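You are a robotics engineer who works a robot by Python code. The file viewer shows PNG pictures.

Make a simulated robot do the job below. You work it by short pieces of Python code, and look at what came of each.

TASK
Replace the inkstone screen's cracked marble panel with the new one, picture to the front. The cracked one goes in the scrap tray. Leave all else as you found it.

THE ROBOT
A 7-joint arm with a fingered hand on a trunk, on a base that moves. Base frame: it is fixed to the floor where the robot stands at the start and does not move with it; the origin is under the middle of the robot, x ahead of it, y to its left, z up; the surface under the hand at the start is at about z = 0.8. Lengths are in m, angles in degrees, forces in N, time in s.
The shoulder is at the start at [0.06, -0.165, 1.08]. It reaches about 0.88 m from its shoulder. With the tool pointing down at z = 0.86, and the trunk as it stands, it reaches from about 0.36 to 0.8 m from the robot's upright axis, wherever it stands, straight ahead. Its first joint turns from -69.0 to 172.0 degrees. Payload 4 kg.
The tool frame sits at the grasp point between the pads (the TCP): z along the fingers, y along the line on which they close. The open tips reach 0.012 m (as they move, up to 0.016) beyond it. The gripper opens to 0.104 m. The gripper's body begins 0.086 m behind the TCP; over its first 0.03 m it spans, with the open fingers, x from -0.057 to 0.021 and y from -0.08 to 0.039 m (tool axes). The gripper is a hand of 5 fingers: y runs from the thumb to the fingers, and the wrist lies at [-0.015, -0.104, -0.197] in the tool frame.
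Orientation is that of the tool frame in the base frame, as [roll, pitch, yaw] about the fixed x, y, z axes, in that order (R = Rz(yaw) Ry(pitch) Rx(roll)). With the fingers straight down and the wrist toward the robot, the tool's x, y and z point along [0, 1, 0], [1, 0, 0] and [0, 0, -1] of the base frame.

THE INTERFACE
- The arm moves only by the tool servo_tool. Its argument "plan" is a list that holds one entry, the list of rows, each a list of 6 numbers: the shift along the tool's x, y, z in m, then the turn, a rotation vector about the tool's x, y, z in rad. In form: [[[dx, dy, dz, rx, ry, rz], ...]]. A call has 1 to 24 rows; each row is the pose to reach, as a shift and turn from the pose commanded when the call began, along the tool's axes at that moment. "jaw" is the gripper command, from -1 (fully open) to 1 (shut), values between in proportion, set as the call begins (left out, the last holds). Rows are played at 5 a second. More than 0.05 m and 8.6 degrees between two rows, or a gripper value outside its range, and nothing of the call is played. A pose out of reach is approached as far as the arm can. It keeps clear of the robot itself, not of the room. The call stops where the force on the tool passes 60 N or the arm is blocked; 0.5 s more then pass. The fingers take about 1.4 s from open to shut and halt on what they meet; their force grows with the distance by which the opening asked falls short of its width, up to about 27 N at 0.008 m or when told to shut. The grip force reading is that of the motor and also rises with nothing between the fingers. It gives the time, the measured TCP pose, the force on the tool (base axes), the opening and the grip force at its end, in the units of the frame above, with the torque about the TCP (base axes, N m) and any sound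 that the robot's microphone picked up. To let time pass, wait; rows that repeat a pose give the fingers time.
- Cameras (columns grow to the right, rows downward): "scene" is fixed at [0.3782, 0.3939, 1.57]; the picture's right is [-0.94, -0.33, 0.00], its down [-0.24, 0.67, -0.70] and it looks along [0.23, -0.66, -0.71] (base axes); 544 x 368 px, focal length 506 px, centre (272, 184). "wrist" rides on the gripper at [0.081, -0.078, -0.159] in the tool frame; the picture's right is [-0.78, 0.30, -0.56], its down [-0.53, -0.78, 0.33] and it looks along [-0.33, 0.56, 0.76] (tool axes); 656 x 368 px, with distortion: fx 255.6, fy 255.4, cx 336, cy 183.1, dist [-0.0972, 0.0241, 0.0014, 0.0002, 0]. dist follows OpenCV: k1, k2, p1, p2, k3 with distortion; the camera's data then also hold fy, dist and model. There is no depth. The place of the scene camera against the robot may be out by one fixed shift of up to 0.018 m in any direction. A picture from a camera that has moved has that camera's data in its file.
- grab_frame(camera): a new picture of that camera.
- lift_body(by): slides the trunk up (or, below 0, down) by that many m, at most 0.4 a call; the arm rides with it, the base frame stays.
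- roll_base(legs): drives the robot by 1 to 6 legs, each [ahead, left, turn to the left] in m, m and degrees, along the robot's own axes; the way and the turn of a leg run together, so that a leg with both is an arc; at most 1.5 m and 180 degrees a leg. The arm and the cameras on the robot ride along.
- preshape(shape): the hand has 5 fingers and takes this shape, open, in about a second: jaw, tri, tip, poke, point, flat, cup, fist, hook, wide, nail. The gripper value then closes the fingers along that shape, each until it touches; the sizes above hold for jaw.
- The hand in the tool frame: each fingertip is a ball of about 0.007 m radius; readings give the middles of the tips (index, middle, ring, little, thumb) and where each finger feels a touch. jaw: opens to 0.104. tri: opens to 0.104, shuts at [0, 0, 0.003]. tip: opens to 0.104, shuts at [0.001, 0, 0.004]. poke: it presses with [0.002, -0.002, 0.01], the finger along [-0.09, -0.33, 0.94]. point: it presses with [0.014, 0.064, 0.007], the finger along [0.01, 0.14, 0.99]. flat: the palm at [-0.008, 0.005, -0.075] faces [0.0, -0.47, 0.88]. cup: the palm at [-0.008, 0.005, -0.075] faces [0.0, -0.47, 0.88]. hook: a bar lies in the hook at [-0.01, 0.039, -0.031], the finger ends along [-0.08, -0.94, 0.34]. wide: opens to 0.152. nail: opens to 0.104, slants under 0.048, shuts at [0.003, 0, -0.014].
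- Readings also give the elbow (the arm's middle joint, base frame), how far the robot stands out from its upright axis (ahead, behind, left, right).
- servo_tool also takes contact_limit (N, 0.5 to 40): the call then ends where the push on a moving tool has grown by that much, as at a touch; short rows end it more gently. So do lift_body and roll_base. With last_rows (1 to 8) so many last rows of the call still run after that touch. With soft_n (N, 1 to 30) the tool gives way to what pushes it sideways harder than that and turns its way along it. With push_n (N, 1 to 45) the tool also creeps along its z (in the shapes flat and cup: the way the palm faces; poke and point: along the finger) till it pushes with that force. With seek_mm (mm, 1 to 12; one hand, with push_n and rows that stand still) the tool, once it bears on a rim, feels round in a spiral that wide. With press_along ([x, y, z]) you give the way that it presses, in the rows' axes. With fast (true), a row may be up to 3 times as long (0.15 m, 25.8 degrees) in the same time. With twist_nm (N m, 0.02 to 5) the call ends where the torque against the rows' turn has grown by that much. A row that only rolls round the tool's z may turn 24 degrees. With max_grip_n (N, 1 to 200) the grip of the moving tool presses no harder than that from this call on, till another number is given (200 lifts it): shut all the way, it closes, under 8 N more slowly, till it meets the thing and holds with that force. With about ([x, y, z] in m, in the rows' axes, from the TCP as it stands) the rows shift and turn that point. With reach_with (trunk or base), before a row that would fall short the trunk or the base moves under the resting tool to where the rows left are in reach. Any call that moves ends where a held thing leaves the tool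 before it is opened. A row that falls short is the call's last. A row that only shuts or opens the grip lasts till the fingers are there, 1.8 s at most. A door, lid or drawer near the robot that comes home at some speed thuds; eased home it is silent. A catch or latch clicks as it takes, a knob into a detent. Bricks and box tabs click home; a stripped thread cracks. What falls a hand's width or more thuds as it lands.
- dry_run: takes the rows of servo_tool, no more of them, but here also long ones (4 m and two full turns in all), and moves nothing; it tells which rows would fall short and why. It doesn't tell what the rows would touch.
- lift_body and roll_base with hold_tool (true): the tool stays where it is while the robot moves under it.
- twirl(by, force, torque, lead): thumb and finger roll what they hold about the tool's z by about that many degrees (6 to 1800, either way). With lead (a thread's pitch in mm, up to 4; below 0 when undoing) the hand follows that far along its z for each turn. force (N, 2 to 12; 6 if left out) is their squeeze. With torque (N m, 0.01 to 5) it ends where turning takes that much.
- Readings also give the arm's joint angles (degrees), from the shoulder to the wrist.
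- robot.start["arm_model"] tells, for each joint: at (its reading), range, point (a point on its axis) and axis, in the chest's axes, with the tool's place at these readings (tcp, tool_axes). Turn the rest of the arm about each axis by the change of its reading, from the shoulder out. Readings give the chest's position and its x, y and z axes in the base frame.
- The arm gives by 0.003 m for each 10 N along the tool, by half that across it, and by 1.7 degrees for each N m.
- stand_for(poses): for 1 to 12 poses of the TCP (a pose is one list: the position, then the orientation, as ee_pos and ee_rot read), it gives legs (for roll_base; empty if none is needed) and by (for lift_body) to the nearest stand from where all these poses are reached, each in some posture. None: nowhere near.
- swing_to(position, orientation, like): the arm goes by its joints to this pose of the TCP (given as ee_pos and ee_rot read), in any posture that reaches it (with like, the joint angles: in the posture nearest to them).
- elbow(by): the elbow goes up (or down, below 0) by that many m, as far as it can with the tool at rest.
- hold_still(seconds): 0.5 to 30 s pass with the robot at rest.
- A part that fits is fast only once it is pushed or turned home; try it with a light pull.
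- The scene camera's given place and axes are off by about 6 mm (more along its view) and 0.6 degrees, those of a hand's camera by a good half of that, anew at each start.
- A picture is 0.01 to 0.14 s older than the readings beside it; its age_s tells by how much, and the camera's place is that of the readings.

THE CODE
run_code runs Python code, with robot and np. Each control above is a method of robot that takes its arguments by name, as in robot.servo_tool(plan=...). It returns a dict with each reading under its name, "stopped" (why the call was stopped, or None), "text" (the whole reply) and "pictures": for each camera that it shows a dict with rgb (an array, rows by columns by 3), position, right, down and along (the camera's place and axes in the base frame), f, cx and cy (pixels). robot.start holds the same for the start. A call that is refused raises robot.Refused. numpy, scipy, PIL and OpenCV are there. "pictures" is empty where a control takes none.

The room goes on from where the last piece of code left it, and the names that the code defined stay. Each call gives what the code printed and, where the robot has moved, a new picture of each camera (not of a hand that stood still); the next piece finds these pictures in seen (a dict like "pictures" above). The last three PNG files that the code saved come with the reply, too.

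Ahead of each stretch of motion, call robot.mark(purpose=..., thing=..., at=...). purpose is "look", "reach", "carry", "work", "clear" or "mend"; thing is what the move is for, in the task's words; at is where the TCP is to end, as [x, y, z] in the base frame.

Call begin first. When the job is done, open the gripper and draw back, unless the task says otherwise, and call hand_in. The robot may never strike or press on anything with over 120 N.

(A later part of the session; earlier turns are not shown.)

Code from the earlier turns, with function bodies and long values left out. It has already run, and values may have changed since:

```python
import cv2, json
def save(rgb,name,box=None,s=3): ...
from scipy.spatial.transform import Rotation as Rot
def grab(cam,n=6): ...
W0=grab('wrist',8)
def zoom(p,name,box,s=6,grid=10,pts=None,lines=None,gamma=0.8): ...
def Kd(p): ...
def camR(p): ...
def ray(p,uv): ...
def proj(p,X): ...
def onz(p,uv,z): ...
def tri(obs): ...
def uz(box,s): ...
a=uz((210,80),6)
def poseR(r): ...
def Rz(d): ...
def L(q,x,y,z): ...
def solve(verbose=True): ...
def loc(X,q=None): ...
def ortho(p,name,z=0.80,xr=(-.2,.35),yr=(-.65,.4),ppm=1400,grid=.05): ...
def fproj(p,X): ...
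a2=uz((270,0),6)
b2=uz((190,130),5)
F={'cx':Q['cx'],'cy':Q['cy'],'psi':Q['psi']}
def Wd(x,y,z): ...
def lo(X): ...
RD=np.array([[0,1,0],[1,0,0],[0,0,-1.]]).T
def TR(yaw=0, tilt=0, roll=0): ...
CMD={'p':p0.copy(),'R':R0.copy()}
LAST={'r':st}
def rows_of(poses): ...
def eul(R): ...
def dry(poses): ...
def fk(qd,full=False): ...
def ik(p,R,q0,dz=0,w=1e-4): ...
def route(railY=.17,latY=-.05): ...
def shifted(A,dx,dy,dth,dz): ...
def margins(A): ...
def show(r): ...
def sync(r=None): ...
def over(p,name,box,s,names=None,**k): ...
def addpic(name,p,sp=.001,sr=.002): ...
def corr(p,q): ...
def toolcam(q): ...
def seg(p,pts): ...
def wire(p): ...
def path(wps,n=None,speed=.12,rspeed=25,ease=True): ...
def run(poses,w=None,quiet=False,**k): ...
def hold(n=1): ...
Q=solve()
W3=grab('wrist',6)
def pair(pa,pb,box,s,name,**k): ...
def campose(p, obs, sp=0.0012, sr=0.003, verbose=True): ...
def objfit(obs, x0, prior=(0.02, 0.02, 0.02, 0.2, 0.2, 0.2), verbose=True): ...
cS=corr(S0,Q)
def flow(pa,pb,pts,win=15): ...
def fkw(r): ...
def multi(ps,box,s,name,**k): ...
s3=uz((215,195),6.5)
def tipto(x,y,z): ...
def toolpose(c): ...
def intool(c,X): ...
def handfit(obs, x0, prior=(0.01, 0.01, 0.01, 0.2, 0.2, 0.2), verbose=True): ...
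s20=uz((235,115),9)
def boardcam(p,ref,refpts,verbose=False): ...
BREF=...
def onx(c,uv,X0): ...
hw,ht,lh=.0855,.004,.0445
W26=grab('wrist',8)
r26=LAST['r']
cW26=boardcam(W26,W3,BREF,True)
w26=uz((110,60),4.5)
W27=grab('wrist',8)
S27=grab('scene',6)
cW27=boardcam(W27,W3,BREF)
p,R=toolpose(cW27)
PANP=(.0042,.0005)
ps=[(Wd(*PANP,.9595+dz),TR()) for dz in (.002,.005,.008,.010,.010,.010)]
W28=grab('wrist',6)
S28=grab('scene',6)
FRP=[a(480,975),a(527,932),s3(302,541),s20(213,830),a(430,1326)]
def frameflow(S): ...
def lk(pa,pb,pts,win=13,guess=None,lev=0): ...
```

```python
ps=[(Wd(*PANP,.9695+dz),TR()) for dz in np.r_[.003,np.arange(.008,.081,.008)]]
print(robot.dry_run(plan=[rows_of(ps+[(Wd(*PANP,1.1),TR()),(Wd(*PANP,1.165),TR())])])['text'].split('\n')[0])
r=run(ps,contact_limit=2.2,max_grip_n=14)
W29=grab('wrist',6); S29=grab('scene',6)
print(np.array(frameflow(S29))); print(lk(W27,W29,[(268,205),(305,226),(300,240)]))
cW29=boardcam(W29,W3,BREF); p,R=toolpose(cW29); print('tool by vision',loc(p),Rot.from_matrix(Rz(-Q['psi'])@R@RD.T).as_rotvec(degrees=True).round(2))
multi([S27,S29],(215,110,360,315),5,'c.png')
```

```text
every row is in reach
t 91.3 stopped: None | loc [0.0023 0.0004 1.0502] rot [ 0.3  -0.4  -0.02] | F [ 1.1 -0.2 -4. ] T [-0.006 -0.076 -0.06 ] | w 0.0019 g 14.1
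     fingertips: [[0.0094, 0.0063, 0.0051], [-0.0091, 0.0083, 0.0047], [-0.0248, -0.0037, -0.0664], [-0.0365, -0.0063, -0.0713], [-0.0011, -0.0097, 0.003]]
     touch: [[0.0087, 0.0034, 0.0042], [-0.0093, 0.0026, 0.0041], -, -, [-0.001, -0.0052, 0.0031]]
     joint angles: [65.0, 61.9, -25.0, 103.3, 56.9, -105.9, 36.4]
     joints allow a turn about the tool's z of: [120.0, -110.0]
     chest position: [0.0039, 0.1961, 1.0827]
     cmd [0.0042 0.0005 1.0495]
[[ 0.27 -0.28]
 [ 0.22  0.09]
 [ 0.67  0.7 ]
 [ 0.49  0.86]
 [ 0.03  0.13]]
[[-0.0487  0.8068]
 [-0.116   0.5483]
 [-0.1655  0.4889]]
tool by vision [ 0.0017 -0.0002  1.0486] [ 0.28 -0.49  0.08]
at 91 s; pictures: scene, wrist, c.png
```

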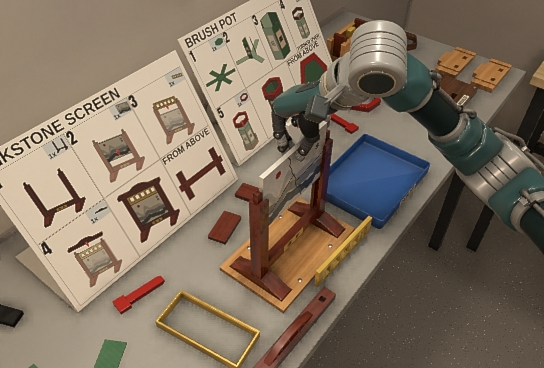

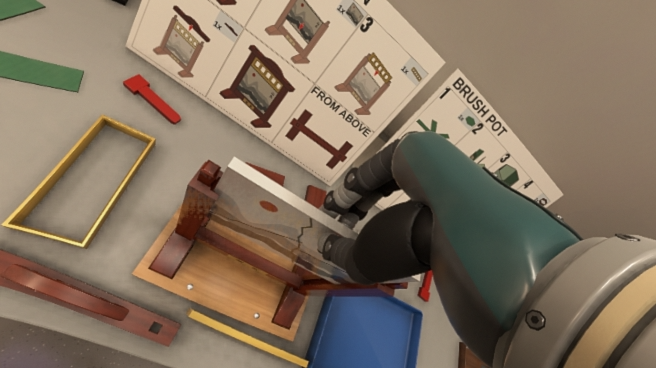

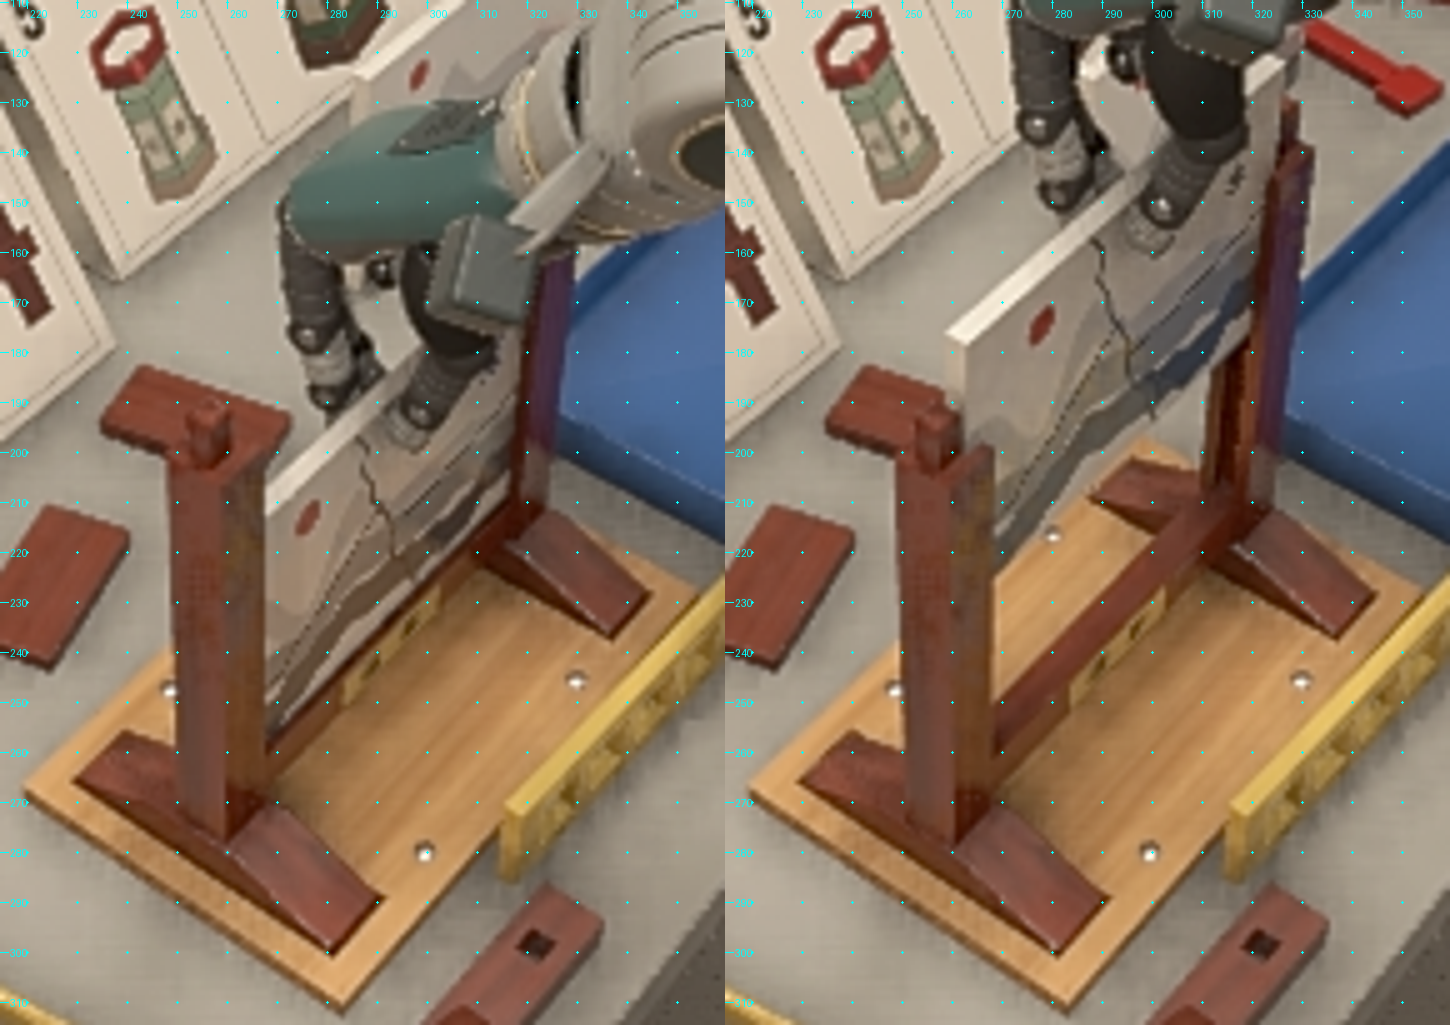

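```python
zs=np.r_[1.053,np.arange(1.059,1.156,.008),1.162]
ps=[(Wd(.0042+min(1,(z-1.0495)/.015)*.0015+(z-1.0495)*.008,.0007,z),TR()) for z in zs]
r=run(ps,contact_limit=2.2)
W30=grab('wrist',8); S30=grab('scene',8); r30=LAST['r']
print(np.array(frameflow(S30))); print(lk(W27,W30,[(268,205),(305,226),(300,240)]))
cW30=boardcam(W30,W3,BREF); p,R=toolpose(cW30); print('tool by vision',loc(p),Rot.from_matrix(Rz(-Q['psi'])@R@RD.T).as_rotvec(degrees=True).round(2), 'elbow',lo(r['elbow']))
zoom(S30,'b.png',(235,60,365,240),s=7)
zoom(W30,'a.png',(135,140,435,345),s=5.5)
```

```text
t 96.5 stopped: None | loc [0.0043 0.0007 1.1615] rot [ 0.3  -0.3   0.08] | F [ 0.2 -0.2 -3.7] T [-0.025  0.013  0.01 ] | w 0.0002 g 14.0
     fingertips: [[0.0084, 0.0055, 0.0049], [-0.0091, 0.0083, 0.0047], [-0.0248, -0.0037, -0.0664], [-0.0365, -0.0063, -0.0713], [-0.0005, -0.0116, 0.0029]]
     touch: [[0.0071, 0.0023, 0.0047], [-0.0098, 0.0029, 0.0042], -, -, [-0.0013, -0.0048, 0.0026]]
     joint angles: [98.2, 60.2, -48.9, 89.9, 65.1, -109.9, 34.4]
     joints allow a turn about the tool's z of: [90.0, -90.0]
     chest position: [0.0039, 0.1961, 1.0829]
     cmd [0.0066 0.0007 1.162 ]
[[ 0.42 -0.34]
 [ 0.33  0.09]
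 [ 0.71  0.87]
 [ 0.68  0.68]
 [-0.09  0.28]]
[[-1.1367  5.8939]
 [-0.5751  2.8472]
 [-0.8376  1.8517]]
tool by vision [ 0.0044 -0.0003  1.16  ] [ 0.18 -0.16  0.14] elbow [-0.2529 -0.1688  1.1181]
at 97 s; pictures: scene, wrist, b.png, a.png
```

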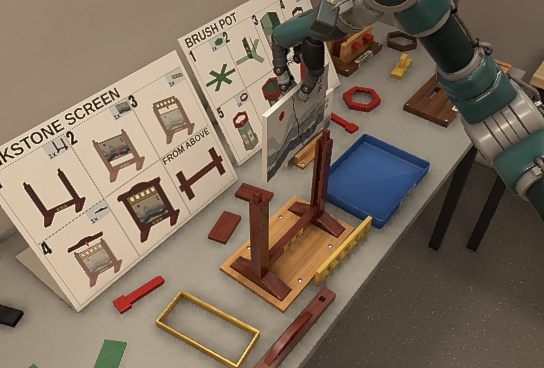

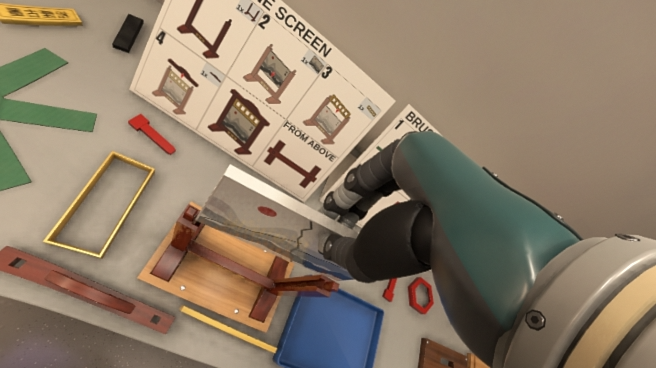

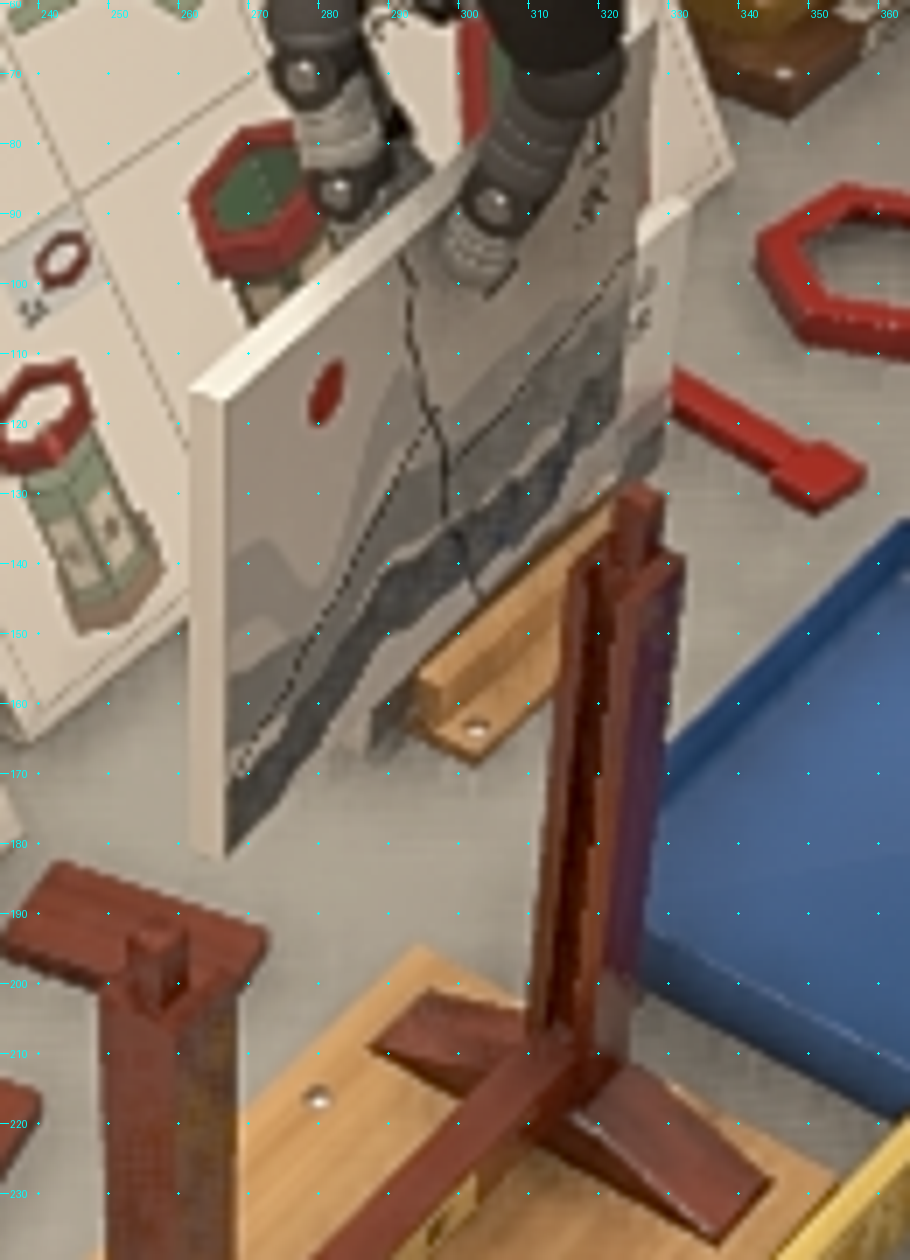

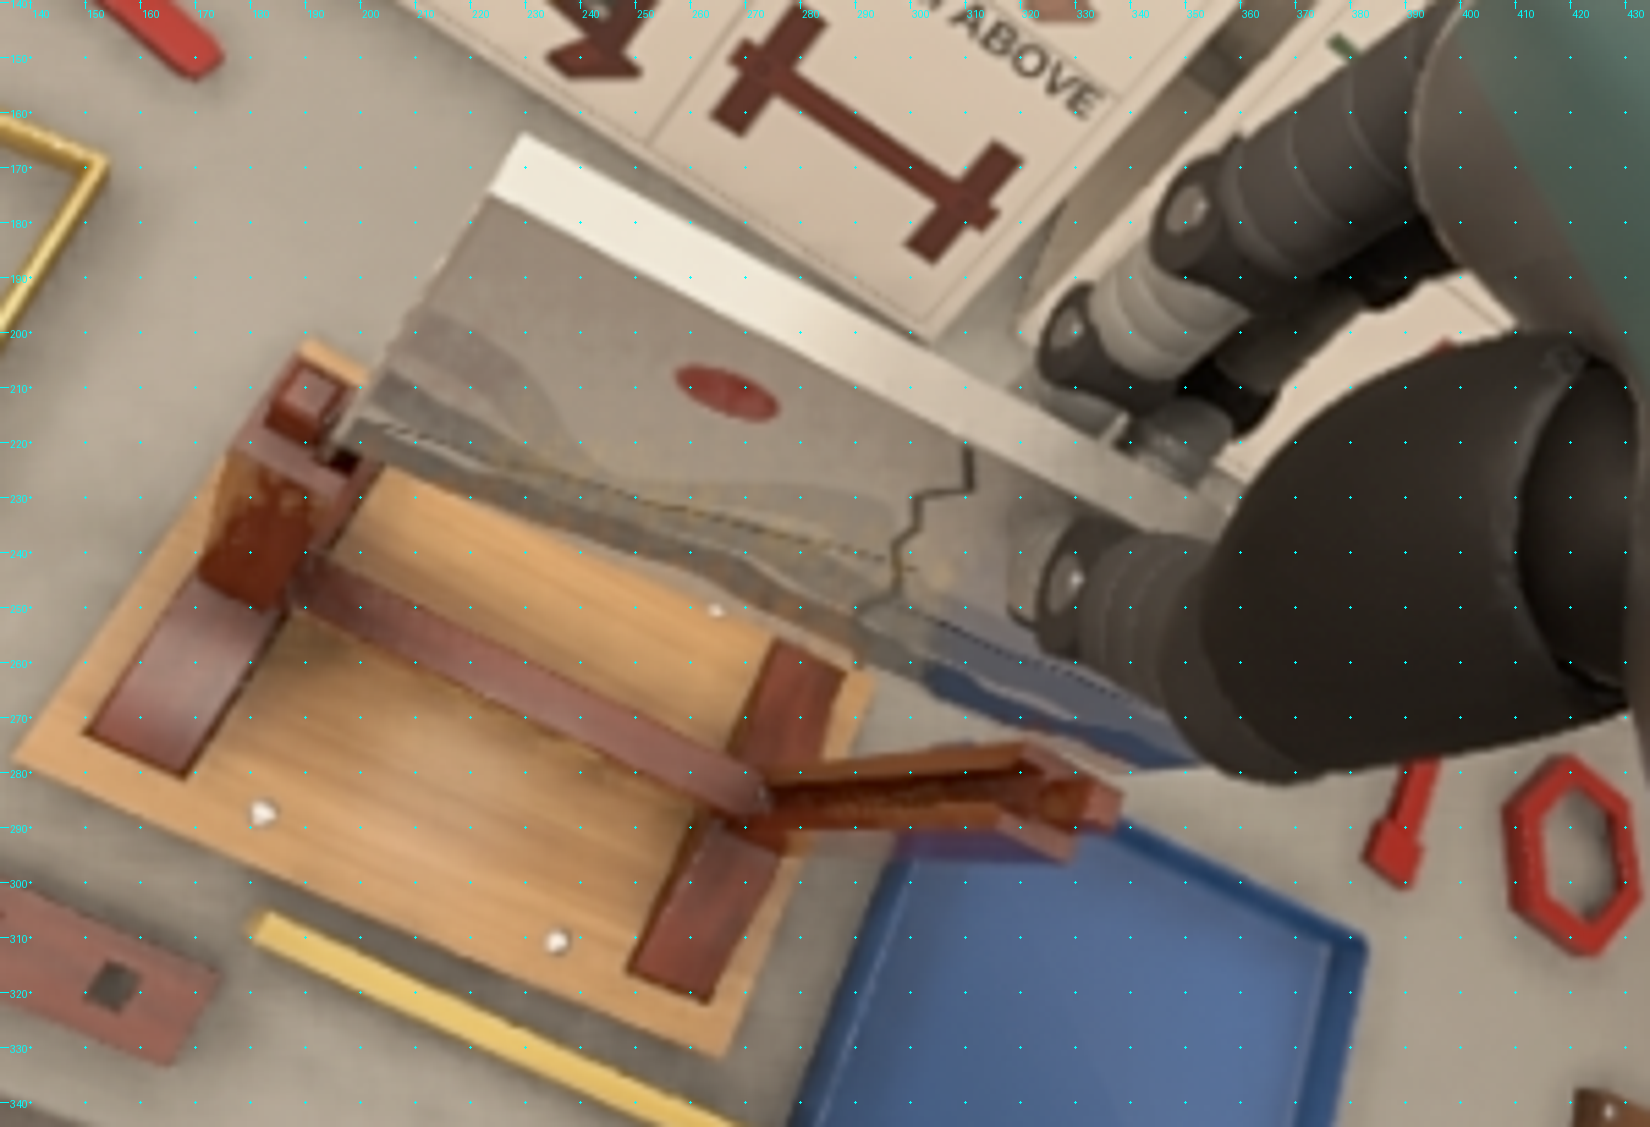

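```python
s30=uz((235,60),7); w30=uz((135,140),5.5)
print('TL',loc(tri([(cS,s30(224,402)),(cW30,w30(488,192))])[0]),'BL',loc(tri([(cS,s30(226,858)),(cW30,w30(337,437))])[0]),'sun',loc(tri([(cS,s30(326,393)),(cW30,w30(727,394))])[0]))
for ph in (.120,.123,.126):
    SUN=(-ht,.0487,-.0195)
    xp=objfit([(cW30,(ht,hw,0),w30(524,132),.4),(cW30,(-ht,hw,0),w30(488,192),.4),(cW30,(-ht,hw,-ph),w30(337,437),.6),(cW30,SUN,w30(727,394),.4),
     (cS,(ht,hw,0),s30(190,387),.5),(cS,(-ht,hw,0),s30(224,402),.5),(cS,(-ht,hw,-ph),s30(226,858),.5),(cS,(ht,hw,-ph),s30(190,845),.7),(cS,SUN,s30(326,393),.4),(cS,(-ht,-hw,0),s30(659,35),.6)],[0,0,1.17,0,0,0])
# tray
for nm,uS,uW in [('rim back-right',a2(570,805),w30(1365,937))]: print(nm,loc(tri([(cS,uS),(cW30,uW)])[0]))
print('rim front-left',loc(tri([(cS,a2(660,1322)),(corr(W0,Q),b2(105,683))])[0]))
print('rim back-left',loc(onz(corr(W0,Q),b2(490,315),.826)),'rim front-right',loc(onz(cS,a2(957,983),.826)))
print('floor corner BR',loc(tri([(cS,a2(565,852)),(cW30,w30(1330,960))])[0]))
ortho(cS,'a.png',z=.826,xr=(-.16,.2),yr=(-.45,-.1),ppm=3000,grid=.02)
```

```text
TL [-0.0102  0.0839  1.1736] BL [-0.0113  0.0853  1.0572] sun [-0.0076  0.0483  1.1535]
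pos [ 0.0004 -0.0011  1.1713] ± [0.0004 0.0001 0.0004] rot [ 1.17 -0.16  4.52] ± [0.21 0.22 0.29] 
 res [-0.3 -0.3  0.2 -0.2 -1.3 -0.1  2.4 -0.   0.2  1.1  0.7  1.1 -2.7  3.8 -1.1  2.3  1.2  0.4  2.2 -4.8]
pos [ 0.0001 -0.0011  1.1719] ± [0.0004 0.0001 0.0004] rot [ 0.97 -0.6   4.4 ] ± [0.2  0.22 0.29] 
 res [-0.5 -0.4 -0.1 -0.2 -0.6  0.   2.9 -0.1  0.4  0.8  0.9  0.9 -3.3  5.8 -1.5  3.7  1.3 -0.2  2.8 -5.5]
pos [-0.0002 -0.0011  1.1725] ± [0.0004 0.0001 0.0004] rot [ 0.76 -1.02  4.27] ± [0.2  0.21 0.29] 
 res [-0.6 -0.5 -0.4 -0.2  0.2  0.1  3.3 -0.2  0.5  0.5  1.   0.7 -4.   7.7 -1.9  5.   1.5 -0.7  3.3 -6.2]
rim back-right [ 0.0553 -0.3697  0.8227]
rim front-left [-0.108  -0.1547  0.8251]
rim back-left [ 0.0533 -0.1519  0.826 ] rim front-right [-0.1108 -0.3668  0.826 ]
floor corner BR [ 0.0432 -0.3536  0.8177]
at 97 s; pictures: a.png
```

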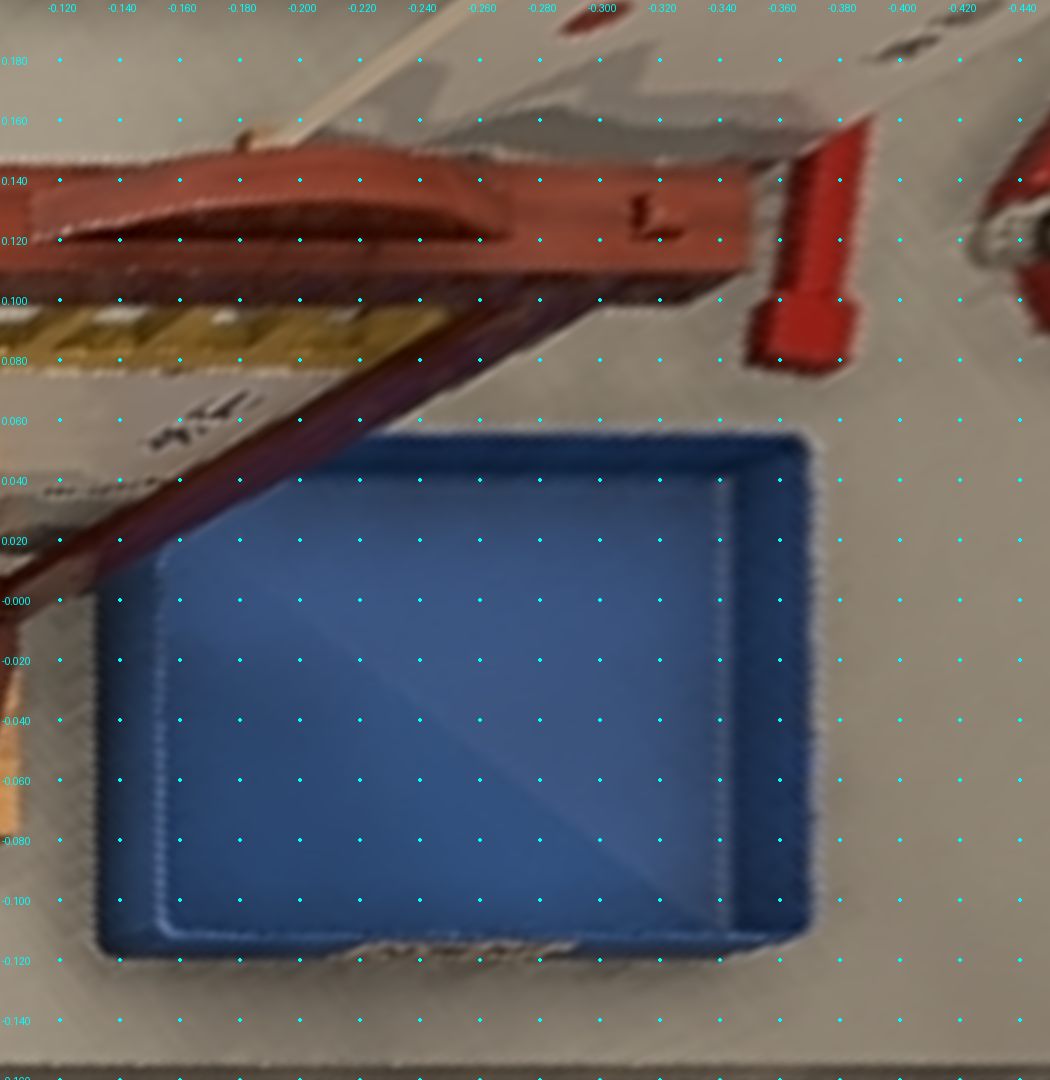

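```python
TY=-.261; ZF=.804; PY=-4.5
def lay(theta,phi,Xp=.038,dz=0,ell=.102):
    t=np.radians(theta); d=np.array([-np.sin(t),0,np.cos(t)]); n=np.array([np.cos(t),0,np.sin(t)])
    pin=np.array([Xp,TY,ZF+dz])+.004*n+ell*d
    R=Rz(F['psi'])@Rot.from_euler('y',-phi,degrees=True).as_matrix()@Rz(PY)@RD
    return (Wd(*pin)-R@np.array([0,-.001,.004]),R)
ps=path([(Wd(.012,-.09,1.168),TR(yaw=-2)),(Wd(.026,-.21,1.15),TR(yaw=PY)),(Wd(.032,-.256,1.05),TR(yaw=PY,tilt=3)),lay(12,12,dz=.05),lay(15,15,dz=.012)],speed=.13)
print(len(ps)); print(np.array([lo(p) for p,R in ps]).round(3))
t=robot.dry_run(plan=[rows_of(ps[::2]+[ps[-1],lay(15,15),lay(35,30),lay(55,40),lay(60,40,Xp=.02)])])['text'].split('\n')[0]; print(t)
if t.startswith('every'):
    robot.mark(purpose='carry',thing="the cracked marble panel, to the scrap tray",at=list(map(float,lay(55,40)[0])))
    r=run(ps)
    W31=grab('wrist',6); S31=grab('scene',6); r31=LAST['r']
    print(lk(W30,W31,[(267,211),(305,229),(298,243)]),'elbow',lo(r['elbow']))
    zoom(S31,'b.png',(290,80,450,240),s=6)
    zoom(W31,'a.png',(135,90,435,345),s=5)
```

```text
22
[[ 0.007 -0.01   1.164]
 [ 0.008 -0.024  1.165]
 [ 0.008 -0.04   1.166]
 [ 0.01  -0.058  1.167]
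 [ 0.011 -0.078  1.168]
 [ 0.013 -0.101  1.168]
 [ 0.016 -0.126  1.166]
 [ 0.019 -0.154  1.163]
 [ 0.022 -0.18   1.159]
 [ 0.025 -0.202  1.153]
 [ 0.027 -0.218  1.144]
 [ 0.03  -0.233  1.124]
 [ 0.032 -0.245  1.097]
 [ 0.033 -0.253  1.069]
 [ 0.031 -0.256  1.044]
 [ 0.029 -0.258  1.021]
 [ 0.026 -0.259  0.999]
 [ 0.023 -0.26   0.978]
 [ 0.021 -0.261  0.96 ]
 [ 0.019 -0.261  0.944]
 [ 0.017 -0.261  0.93 ]
 [ 0.015 -0.261  0.92 ]]
every row is in reach
t 101.9 stopped: None | loc [ 0.0138 -0.2617  0.9197] rot [  0.81 -15.34  -4.48] | F [-0.   0.3 -4.6] T [-0.013  0.038  0.01 ] | w 0.0001 g 13.6
     fingertips: [[0.0087, 0.0071, 0.0057], [-0.0091, 0.0083, 0.0047], [-0.0248, -0.0037, -0.0664], [-0.0365, -0.0063, -0.0713], [-0.0011, -0.0097, 0.003]]
     touch: [[0.009, 0.002, 0.0046], [-0.0094, 0.0039, 0.0037], -, -, [-0.0001, -0.0046, 0.0037]]
     joint angles: [65.9, 104.6, -71.1, 93.0, 79.7, -34.2, 21.6]
     joints allow a turn about the tool's z of: [190.0, -110.0]
     chest position: [0.0007, 0.1963, 1.0766]
     cmd [ 0.0154 -0.2611  0.9197]
[[ -0.1418  -0.0426]
 [ -1.4945   0.0912]
 [ 11.0265 -25.9995]] elbow [-0.4643 -0.2884  1.1059]
at 102 s; pictures: scene, wrist, b.png, a.png
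```

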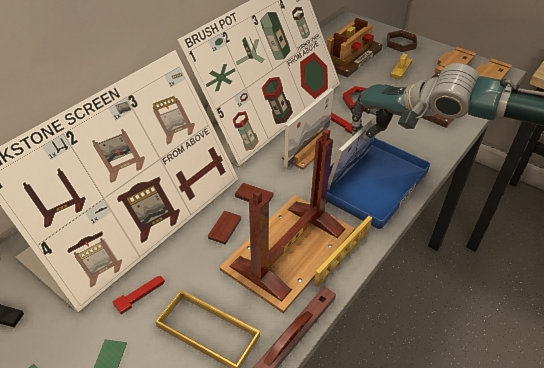

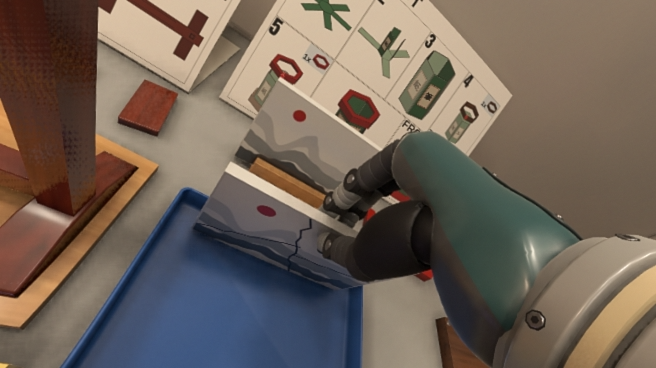

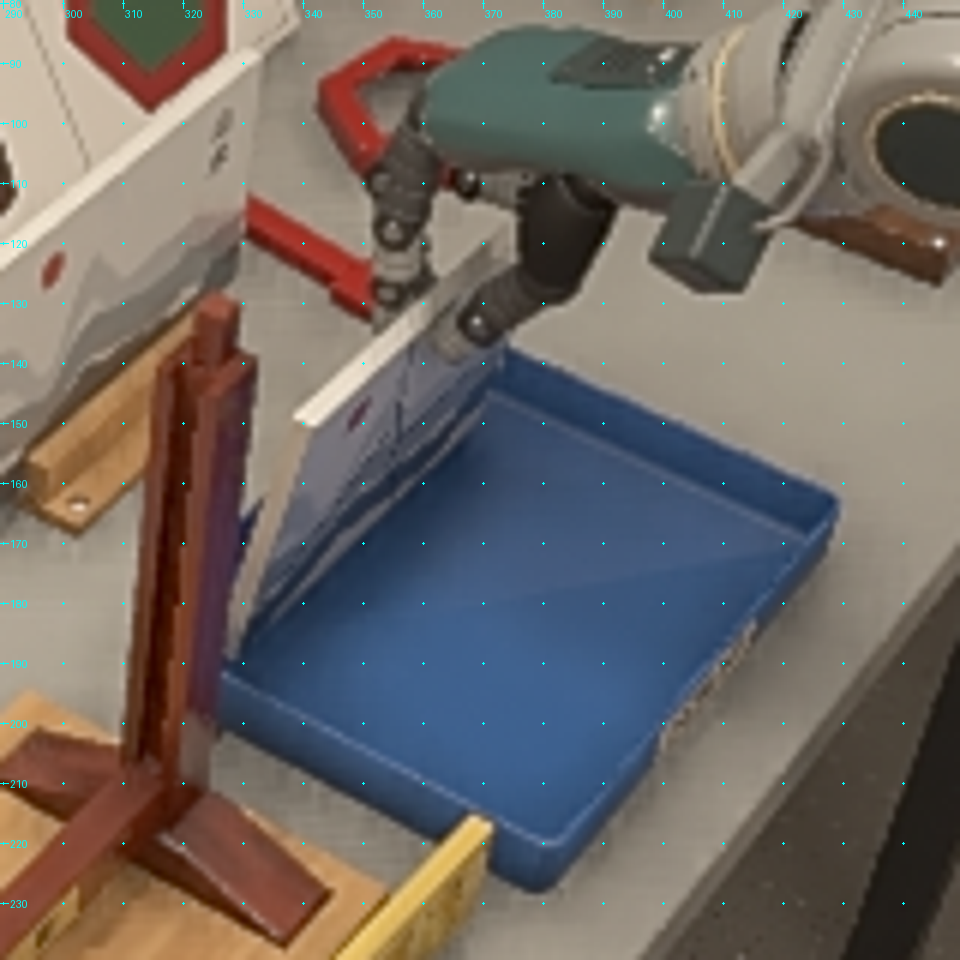

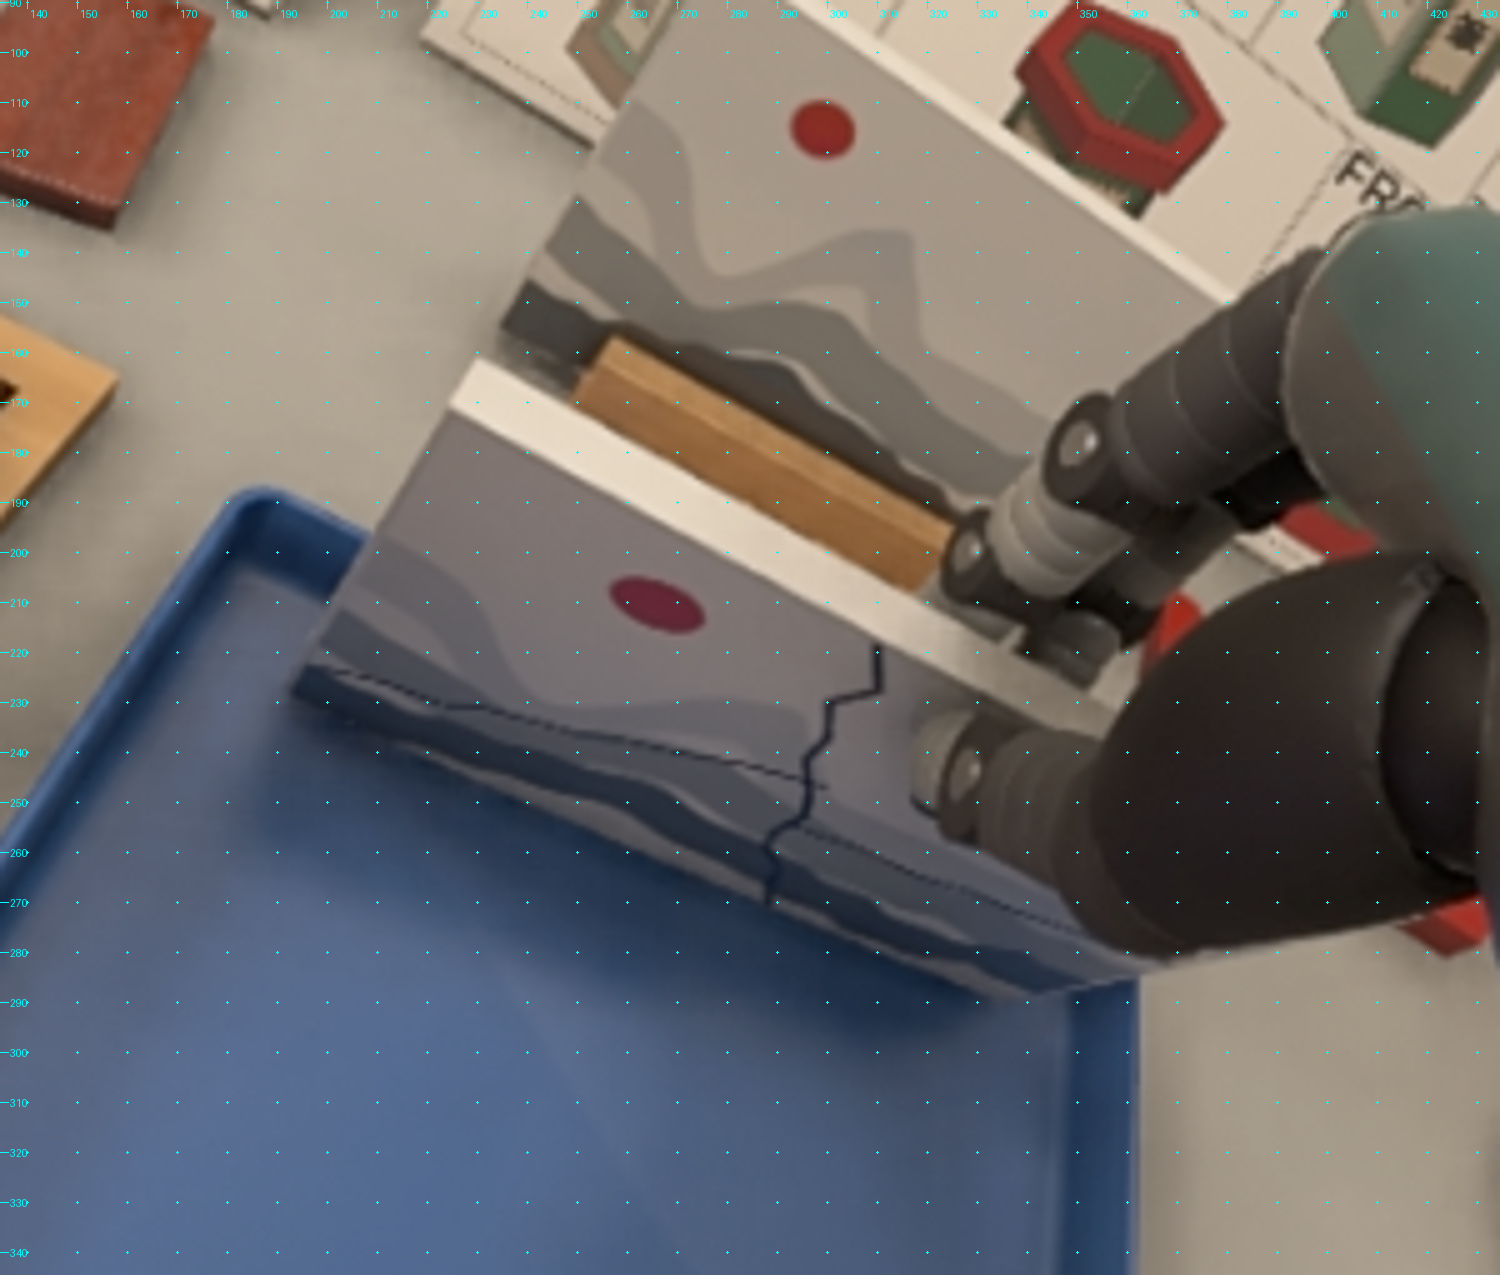

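```python
w31=uz((135,90),5); s31=uz((290,80),6); ph=.118
cW31=campose(W31,[('boardBR',w31(120,378))])
xp=objfit([(cW31,(ht,hw,0),w31(476,359),.4),(cW31,(-ht,hw,0),w31(449,403),.4),(cW31,(-ht,hw,-ph),w31(290,691),.5),(cW31,SUN,w31(657,605),.4),(cW31,(-ht,-hw,-ph),w31(1003,997),.8),
   (cS,(ht,hw,0),s31(293,415),.5),(cS,(-ht,hw,0),s31(313,428),.5),(cS,SUN,s31(358,415),.5)],[0.01,-.26,.93,0,-.2,0])
for m in [(-ht,hw,-ph),(-ht,-hw,-ph)]: print('bottom corner',xp[:3]+Rot.from_rotvec(xp[3:]).as_matrix()@m)
p,R=toolpose(cW31); print('tool by vision',loc(p),'pinch in panel',Rot.from_rotvec(xp[3:]).as_matrix().T@(loc(p+R@[0,-.001,.004])-xp[:3]))
print('tray rim corner',loc(onz(cW31,w31(255,490),.824)))
zoom(W31,'a.png',(220,60,400,190),s=7)
zoom(S31,'b.png',(275,80,345,180),s=11)
```

```text
cam shift [ 0.0005  0.0015  0.0004  0.0023 -0.0012  0.0017] res [-0.1 -0.1]
pos [ 0.0104 -0.2601  0.9265] ± [0.0006 0.0001 0.0006] rot [ 0.64 -9.73 -0.81] ± [0.18 0.25 0.31] 
 res [ 0.9 -1.2 -0.7  1.6 -2.1 -1.3  1.7 -0.3  2.3  1.1 -0.5  1.8 -0.5  1.9 -0.5  1.1]
bottom corner [ 0.0276 -0.1733  0.8106]
bottom corner [ 0.0253 -0.3443  0.8085]
tool by vision [ 0.0146 -0.2602  0.9179] pinch in panel [ 0.0021 -0.0001 -0.0133]
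tray rim corner [ 0.0548 -0.1513  0.824 ]
at 102 s; pictures: a.png, b.png
```

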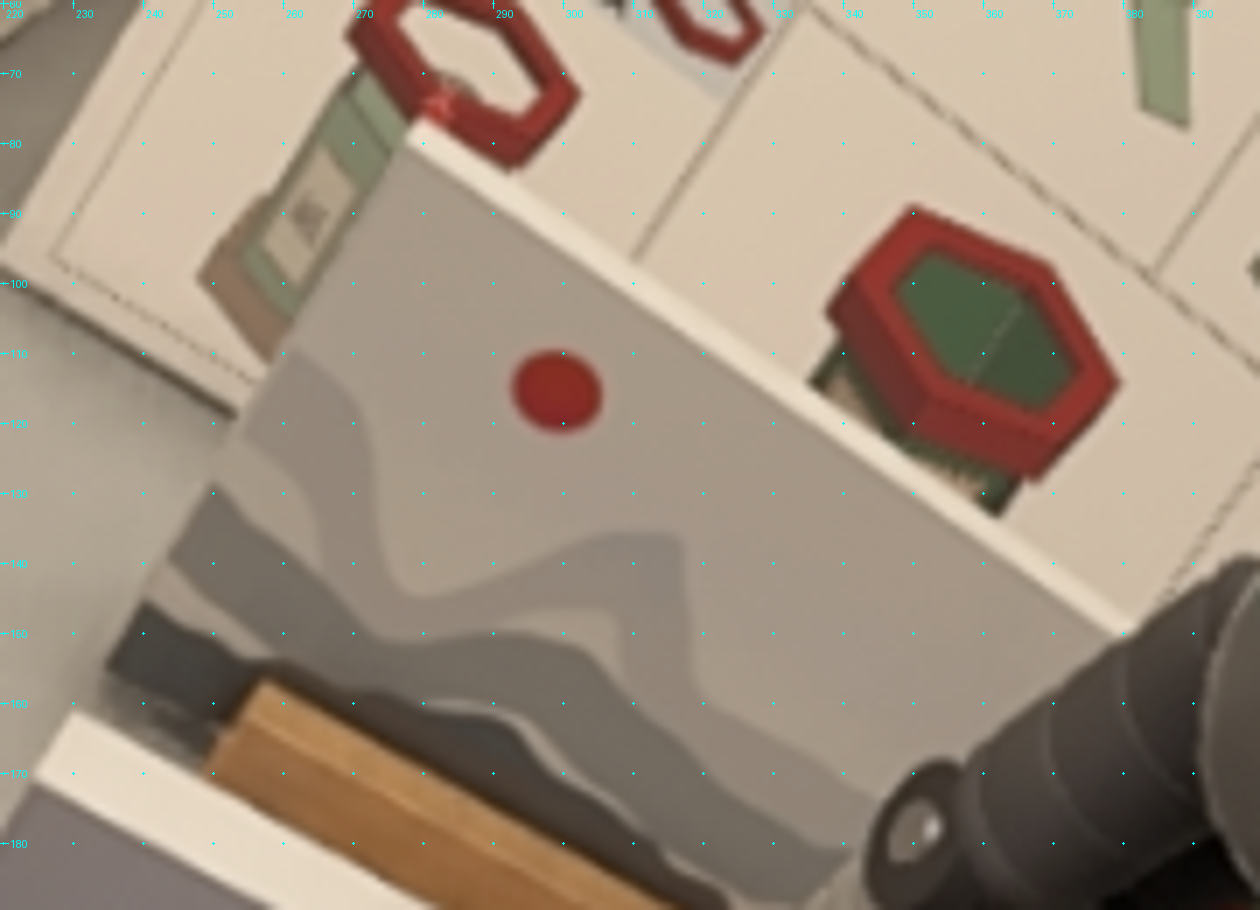

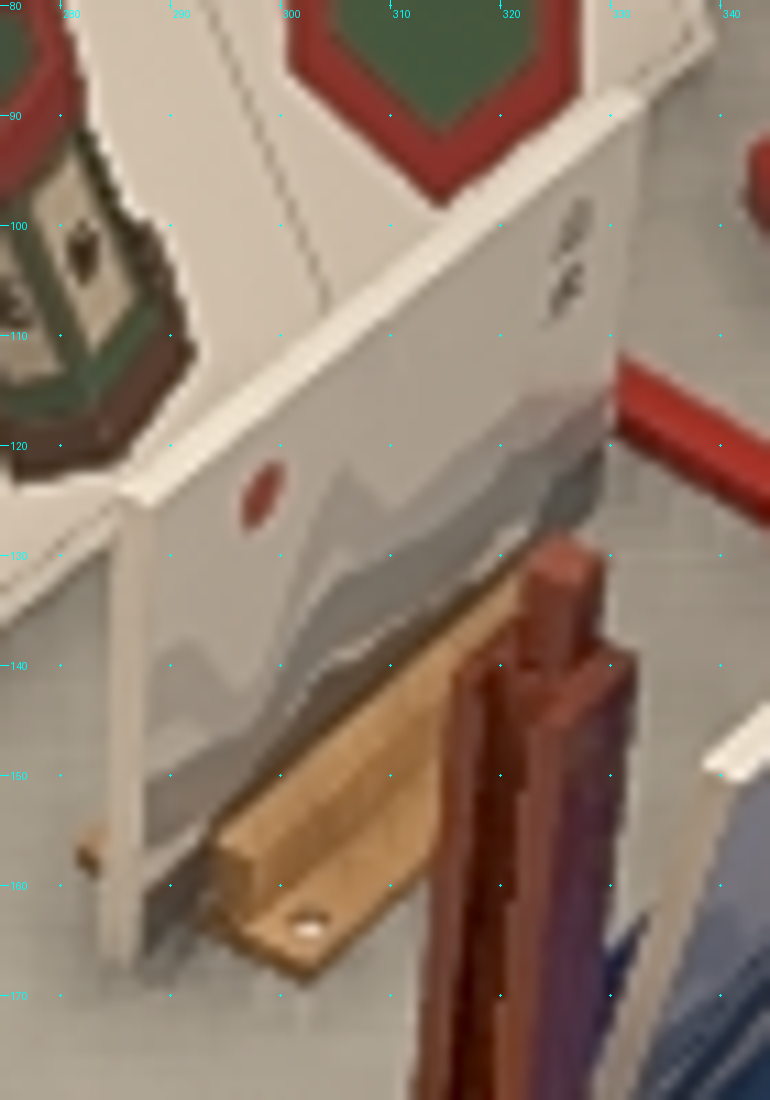

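```python
n1=uz((220,60),7); n2=uz((275,80),11)
xn=objfit([(cW31,(ht,hw,0),n1(420,117),.5),(cW31,(-ht,hw,0),n1(404,143),.4),(cW31,(-ht,hw,-ph),n1(104,668),.5),(cW31,SUN,n1(557,391),.4),
  (cS,(ht,hw,0),n2(115,487),.5),(cS,(-ht,hw,0),n2(145,507),.5),(cS,SUN,n2(262,497),.4),(cS,(-ht,-hw,0),n2(648,103),.6),(cS,(ht,-hw,0),n2(620,87),.6),(cS,(-ht,hw,-ph),n2(135,962),.8)],[.137,-.26,.925,0,0,0])
LK=dict(Xp=.042,ell=.1047)
ps=path([lay(11,16,dz=.005,**LK)],n=3)+[lay(11+i*.5,16+i*.5,dz=dz,**LK) for i,dz in enumerate((.003,.0015,0,-.0015,-.003,-.0045))]
r=run(ps,contact_limit=2.5)
```

```text
pos [ 0.1394 -0.2588  0.9282] ± [0.0006 0.0002 0.0005] rot [-0.57 -0.46 -0.46] ± [0.26 0.46 0.43] 
 res [-0.1  0.4  0.2 -0.6 -0.7 -0.2  1.7 -0.1 -0.3  1.8  0.4  1.3 -0.7  0.4  0.8 -0.5  0.1 -0.3 -0.8  1.1]
t 103.7 stopped: stopped in row 6: the force on the tool changed by as much as was asked; the commanded pose now lies on the row's line, as far along as the tool got | loc [ 0.024  -0.2616  0.9146] rot [  0.65 -16.64  -4.57] | F [-0.3 -1.2 -2.5] T [ 0.006  0.076 -0.03 ] | w 0.0001 g 14.3
     fingertips: [[0.0087, 0.0071, 0.0057], [-0.0091, 0.0083, 0.0047], [-0.0248, -0.0037, -0.0664], [-0.0365, -0.0063, -0.0713], [-0.0011, -0.0097, 0.003]]
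     touch: [[0.0097, 0.0023, 0.0037], [-0.0092, 0.0041, 0.0036], -, -, [0.0002, -0.0051, 0.0047]]
     joint angles: [65.5, 103.1, -71.5, 91.5, 78.5, -32.3, 22.4]
     joints allow a turn about the tool's z of: [180.0, 0.0]
     chest position: [0.0004, 0.1965, 1.0766]
     stopped in row 6: the force on the tool changed by as much as was asked; the commanded pose now lies on the row's line, as far along as the tool got
     cmd [ 0.024  -0.2616  0.9146]
at 104 s; pictures: scene, wrist
```

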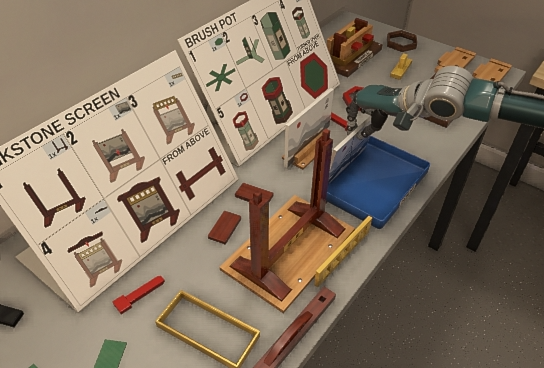

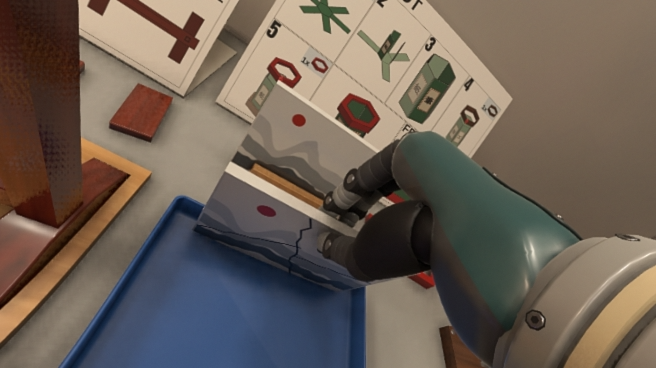

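```python
off=CMD['p']-lay(11.6,16.6,**LK)[0]; print(off)
def lay2(th,phi,dz=-.0007):
    p,R=lay(th,phi,dz=dz,**LK); return (p+off,R)
ps=path([lay2(20,22),lay2(32,29),lay2(45,36),lay2(57,42)],speed=.06,rspeed=16)
print(len(ps),robot.dry_run(plan=[rows_of(ps)])['text'].split('\n')[0])
r=run(ps,max_grip_n=8)
W32=grab('wrist',4); S32=grab('scene',4); r32=LAST['r']; print('elbow',lo(r['elbow']))
zoom(S32,'b.png',(310,110,470,240),s=7)
```

```text
[-0.0008 -0.0002  0.0031]
10 every row is in reach
t 106.8 stopped: None | loc [-0.046  -0.2618  0.8713] rot [  1.98 -42.38  -4.51] | F [-1.8  0.2 -0.9] T [ 0.029 -0.085  0.01 ] | w 0.002 g 8.3
     fingertips: [[0.0092, 0.006, 0.0042], [-0.0089, 0.0073, 0.0032], [-0.0248, -0.0037, -0.0664], [-0.0365, -0.0063, -0.0713], [-0.0007, -0.0119, 0.0027]]
     touch: [[0.0088, 0.0014, 0.0052], [-0.0092, 0.0018, 0.0047], -, -, [-0.0004, -0.0064, 0.0018]]
     joint angles: [116.5, 126.2, -122.6, 107.6, 16.9, -9.6, 59.6]
     joints allow a turn about the tool's z of: [110.0, -290.0]
     chest position: [0.0001, 0.1958, 1.0766]
     cmd [-0.0463 -0.2616  0.8704]
elbow [-0.5796 -0.2731  0.984 ]
at 107 s; pictures: scene, wrist, b.png
```

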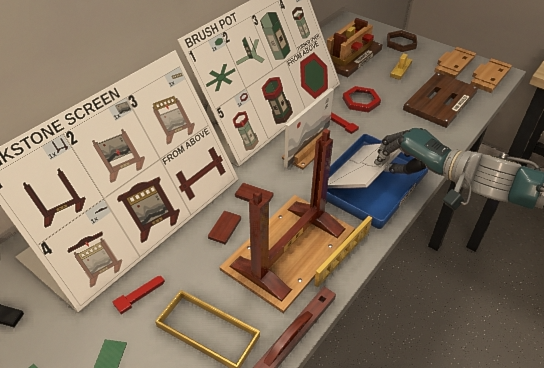

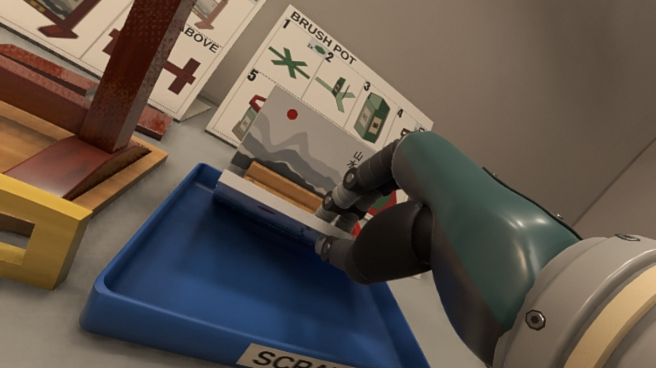

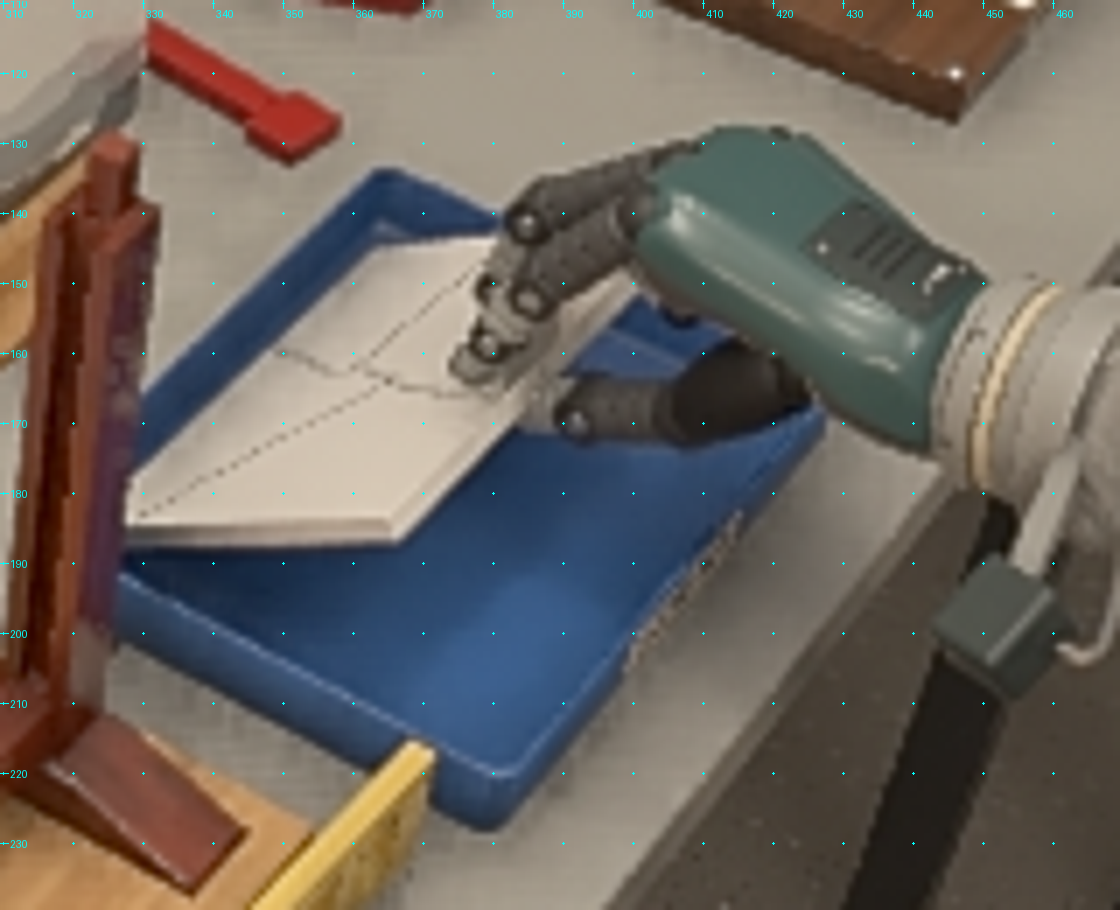

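```python
def thumbat(x,z,phi,wy=-.032):
    R=Rz(F['psi'])@Rot.from_euler('y',-phi,degrees=True).as_matrix()@Rz(PY*.5)@RD
    return (Wd(x,TY,z)-R@np.array([0,wy,.003]),R)
ps=path([thumbat(-.066,.843,39),thumbat(-.069,.827,32),thumbat(-.078,.823,28),thumbat(-.087,.824,26)],speed=.03,rspeed=12)
print(len(ps),robot.dry_run(plan=[rows_of(ps)])['text'].split('\n')[0]); print(np.array([lo(p) for p,R in ps]).round(3))
r=run(ps,w=.05,contact_limit=6)
W33=grab('wrist',4); S33=grab('scene',4); r33=LAST['r']
zoom(S33,'b.png',(310,110,470,240),s=7)
```

```text
10 every row is in reach
[[-0.045 -0.262  0.869]
 [-0.043 -0.262  0.867]
 [-0.043 -0.262  0.864]
 [-0.043 -0.262  0.858]
 [-0.043 -0.262  0.851]
 [-0.044 -0.262  0.846]
 [-0.048 -0.262  0.842]
 [-0.053 -0.262  0.841]
 [-0.057 -0.262  0.841]
 [-0.06  -0.262  0.841]]
t 109.5 stopped: None | loc [-0.0582 -0.2625  0.8395] rot [  1.06 -26.32  -2.13] | F [ 0.2  0.2 -0.1] T [-0.025  0.013 -0.01 ] | w 0.0503 g 0.0
     fingertips: [[0.0084, 0.0328, 0.0036], [-0.0088, 0.0322, 0.0046], [-0.0249, -0.0066, -0.0546], [-0.0371, -0.0086, -0.0615], [0.0002, -0.0328, 0.0033]]
     joint angles: [83.2, 116.4, -104.7, 105.8, 32.8, -10.4, 59.5]
     joints allow a turn about the tool's z of: [150.0, -310.0]
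     chest position: [0.0005, 0.1956, 1.0766]
     cmd [-0.0596 -0.2623  0.8407]
at 110 s; pictures: scene, wrist, b.png
```

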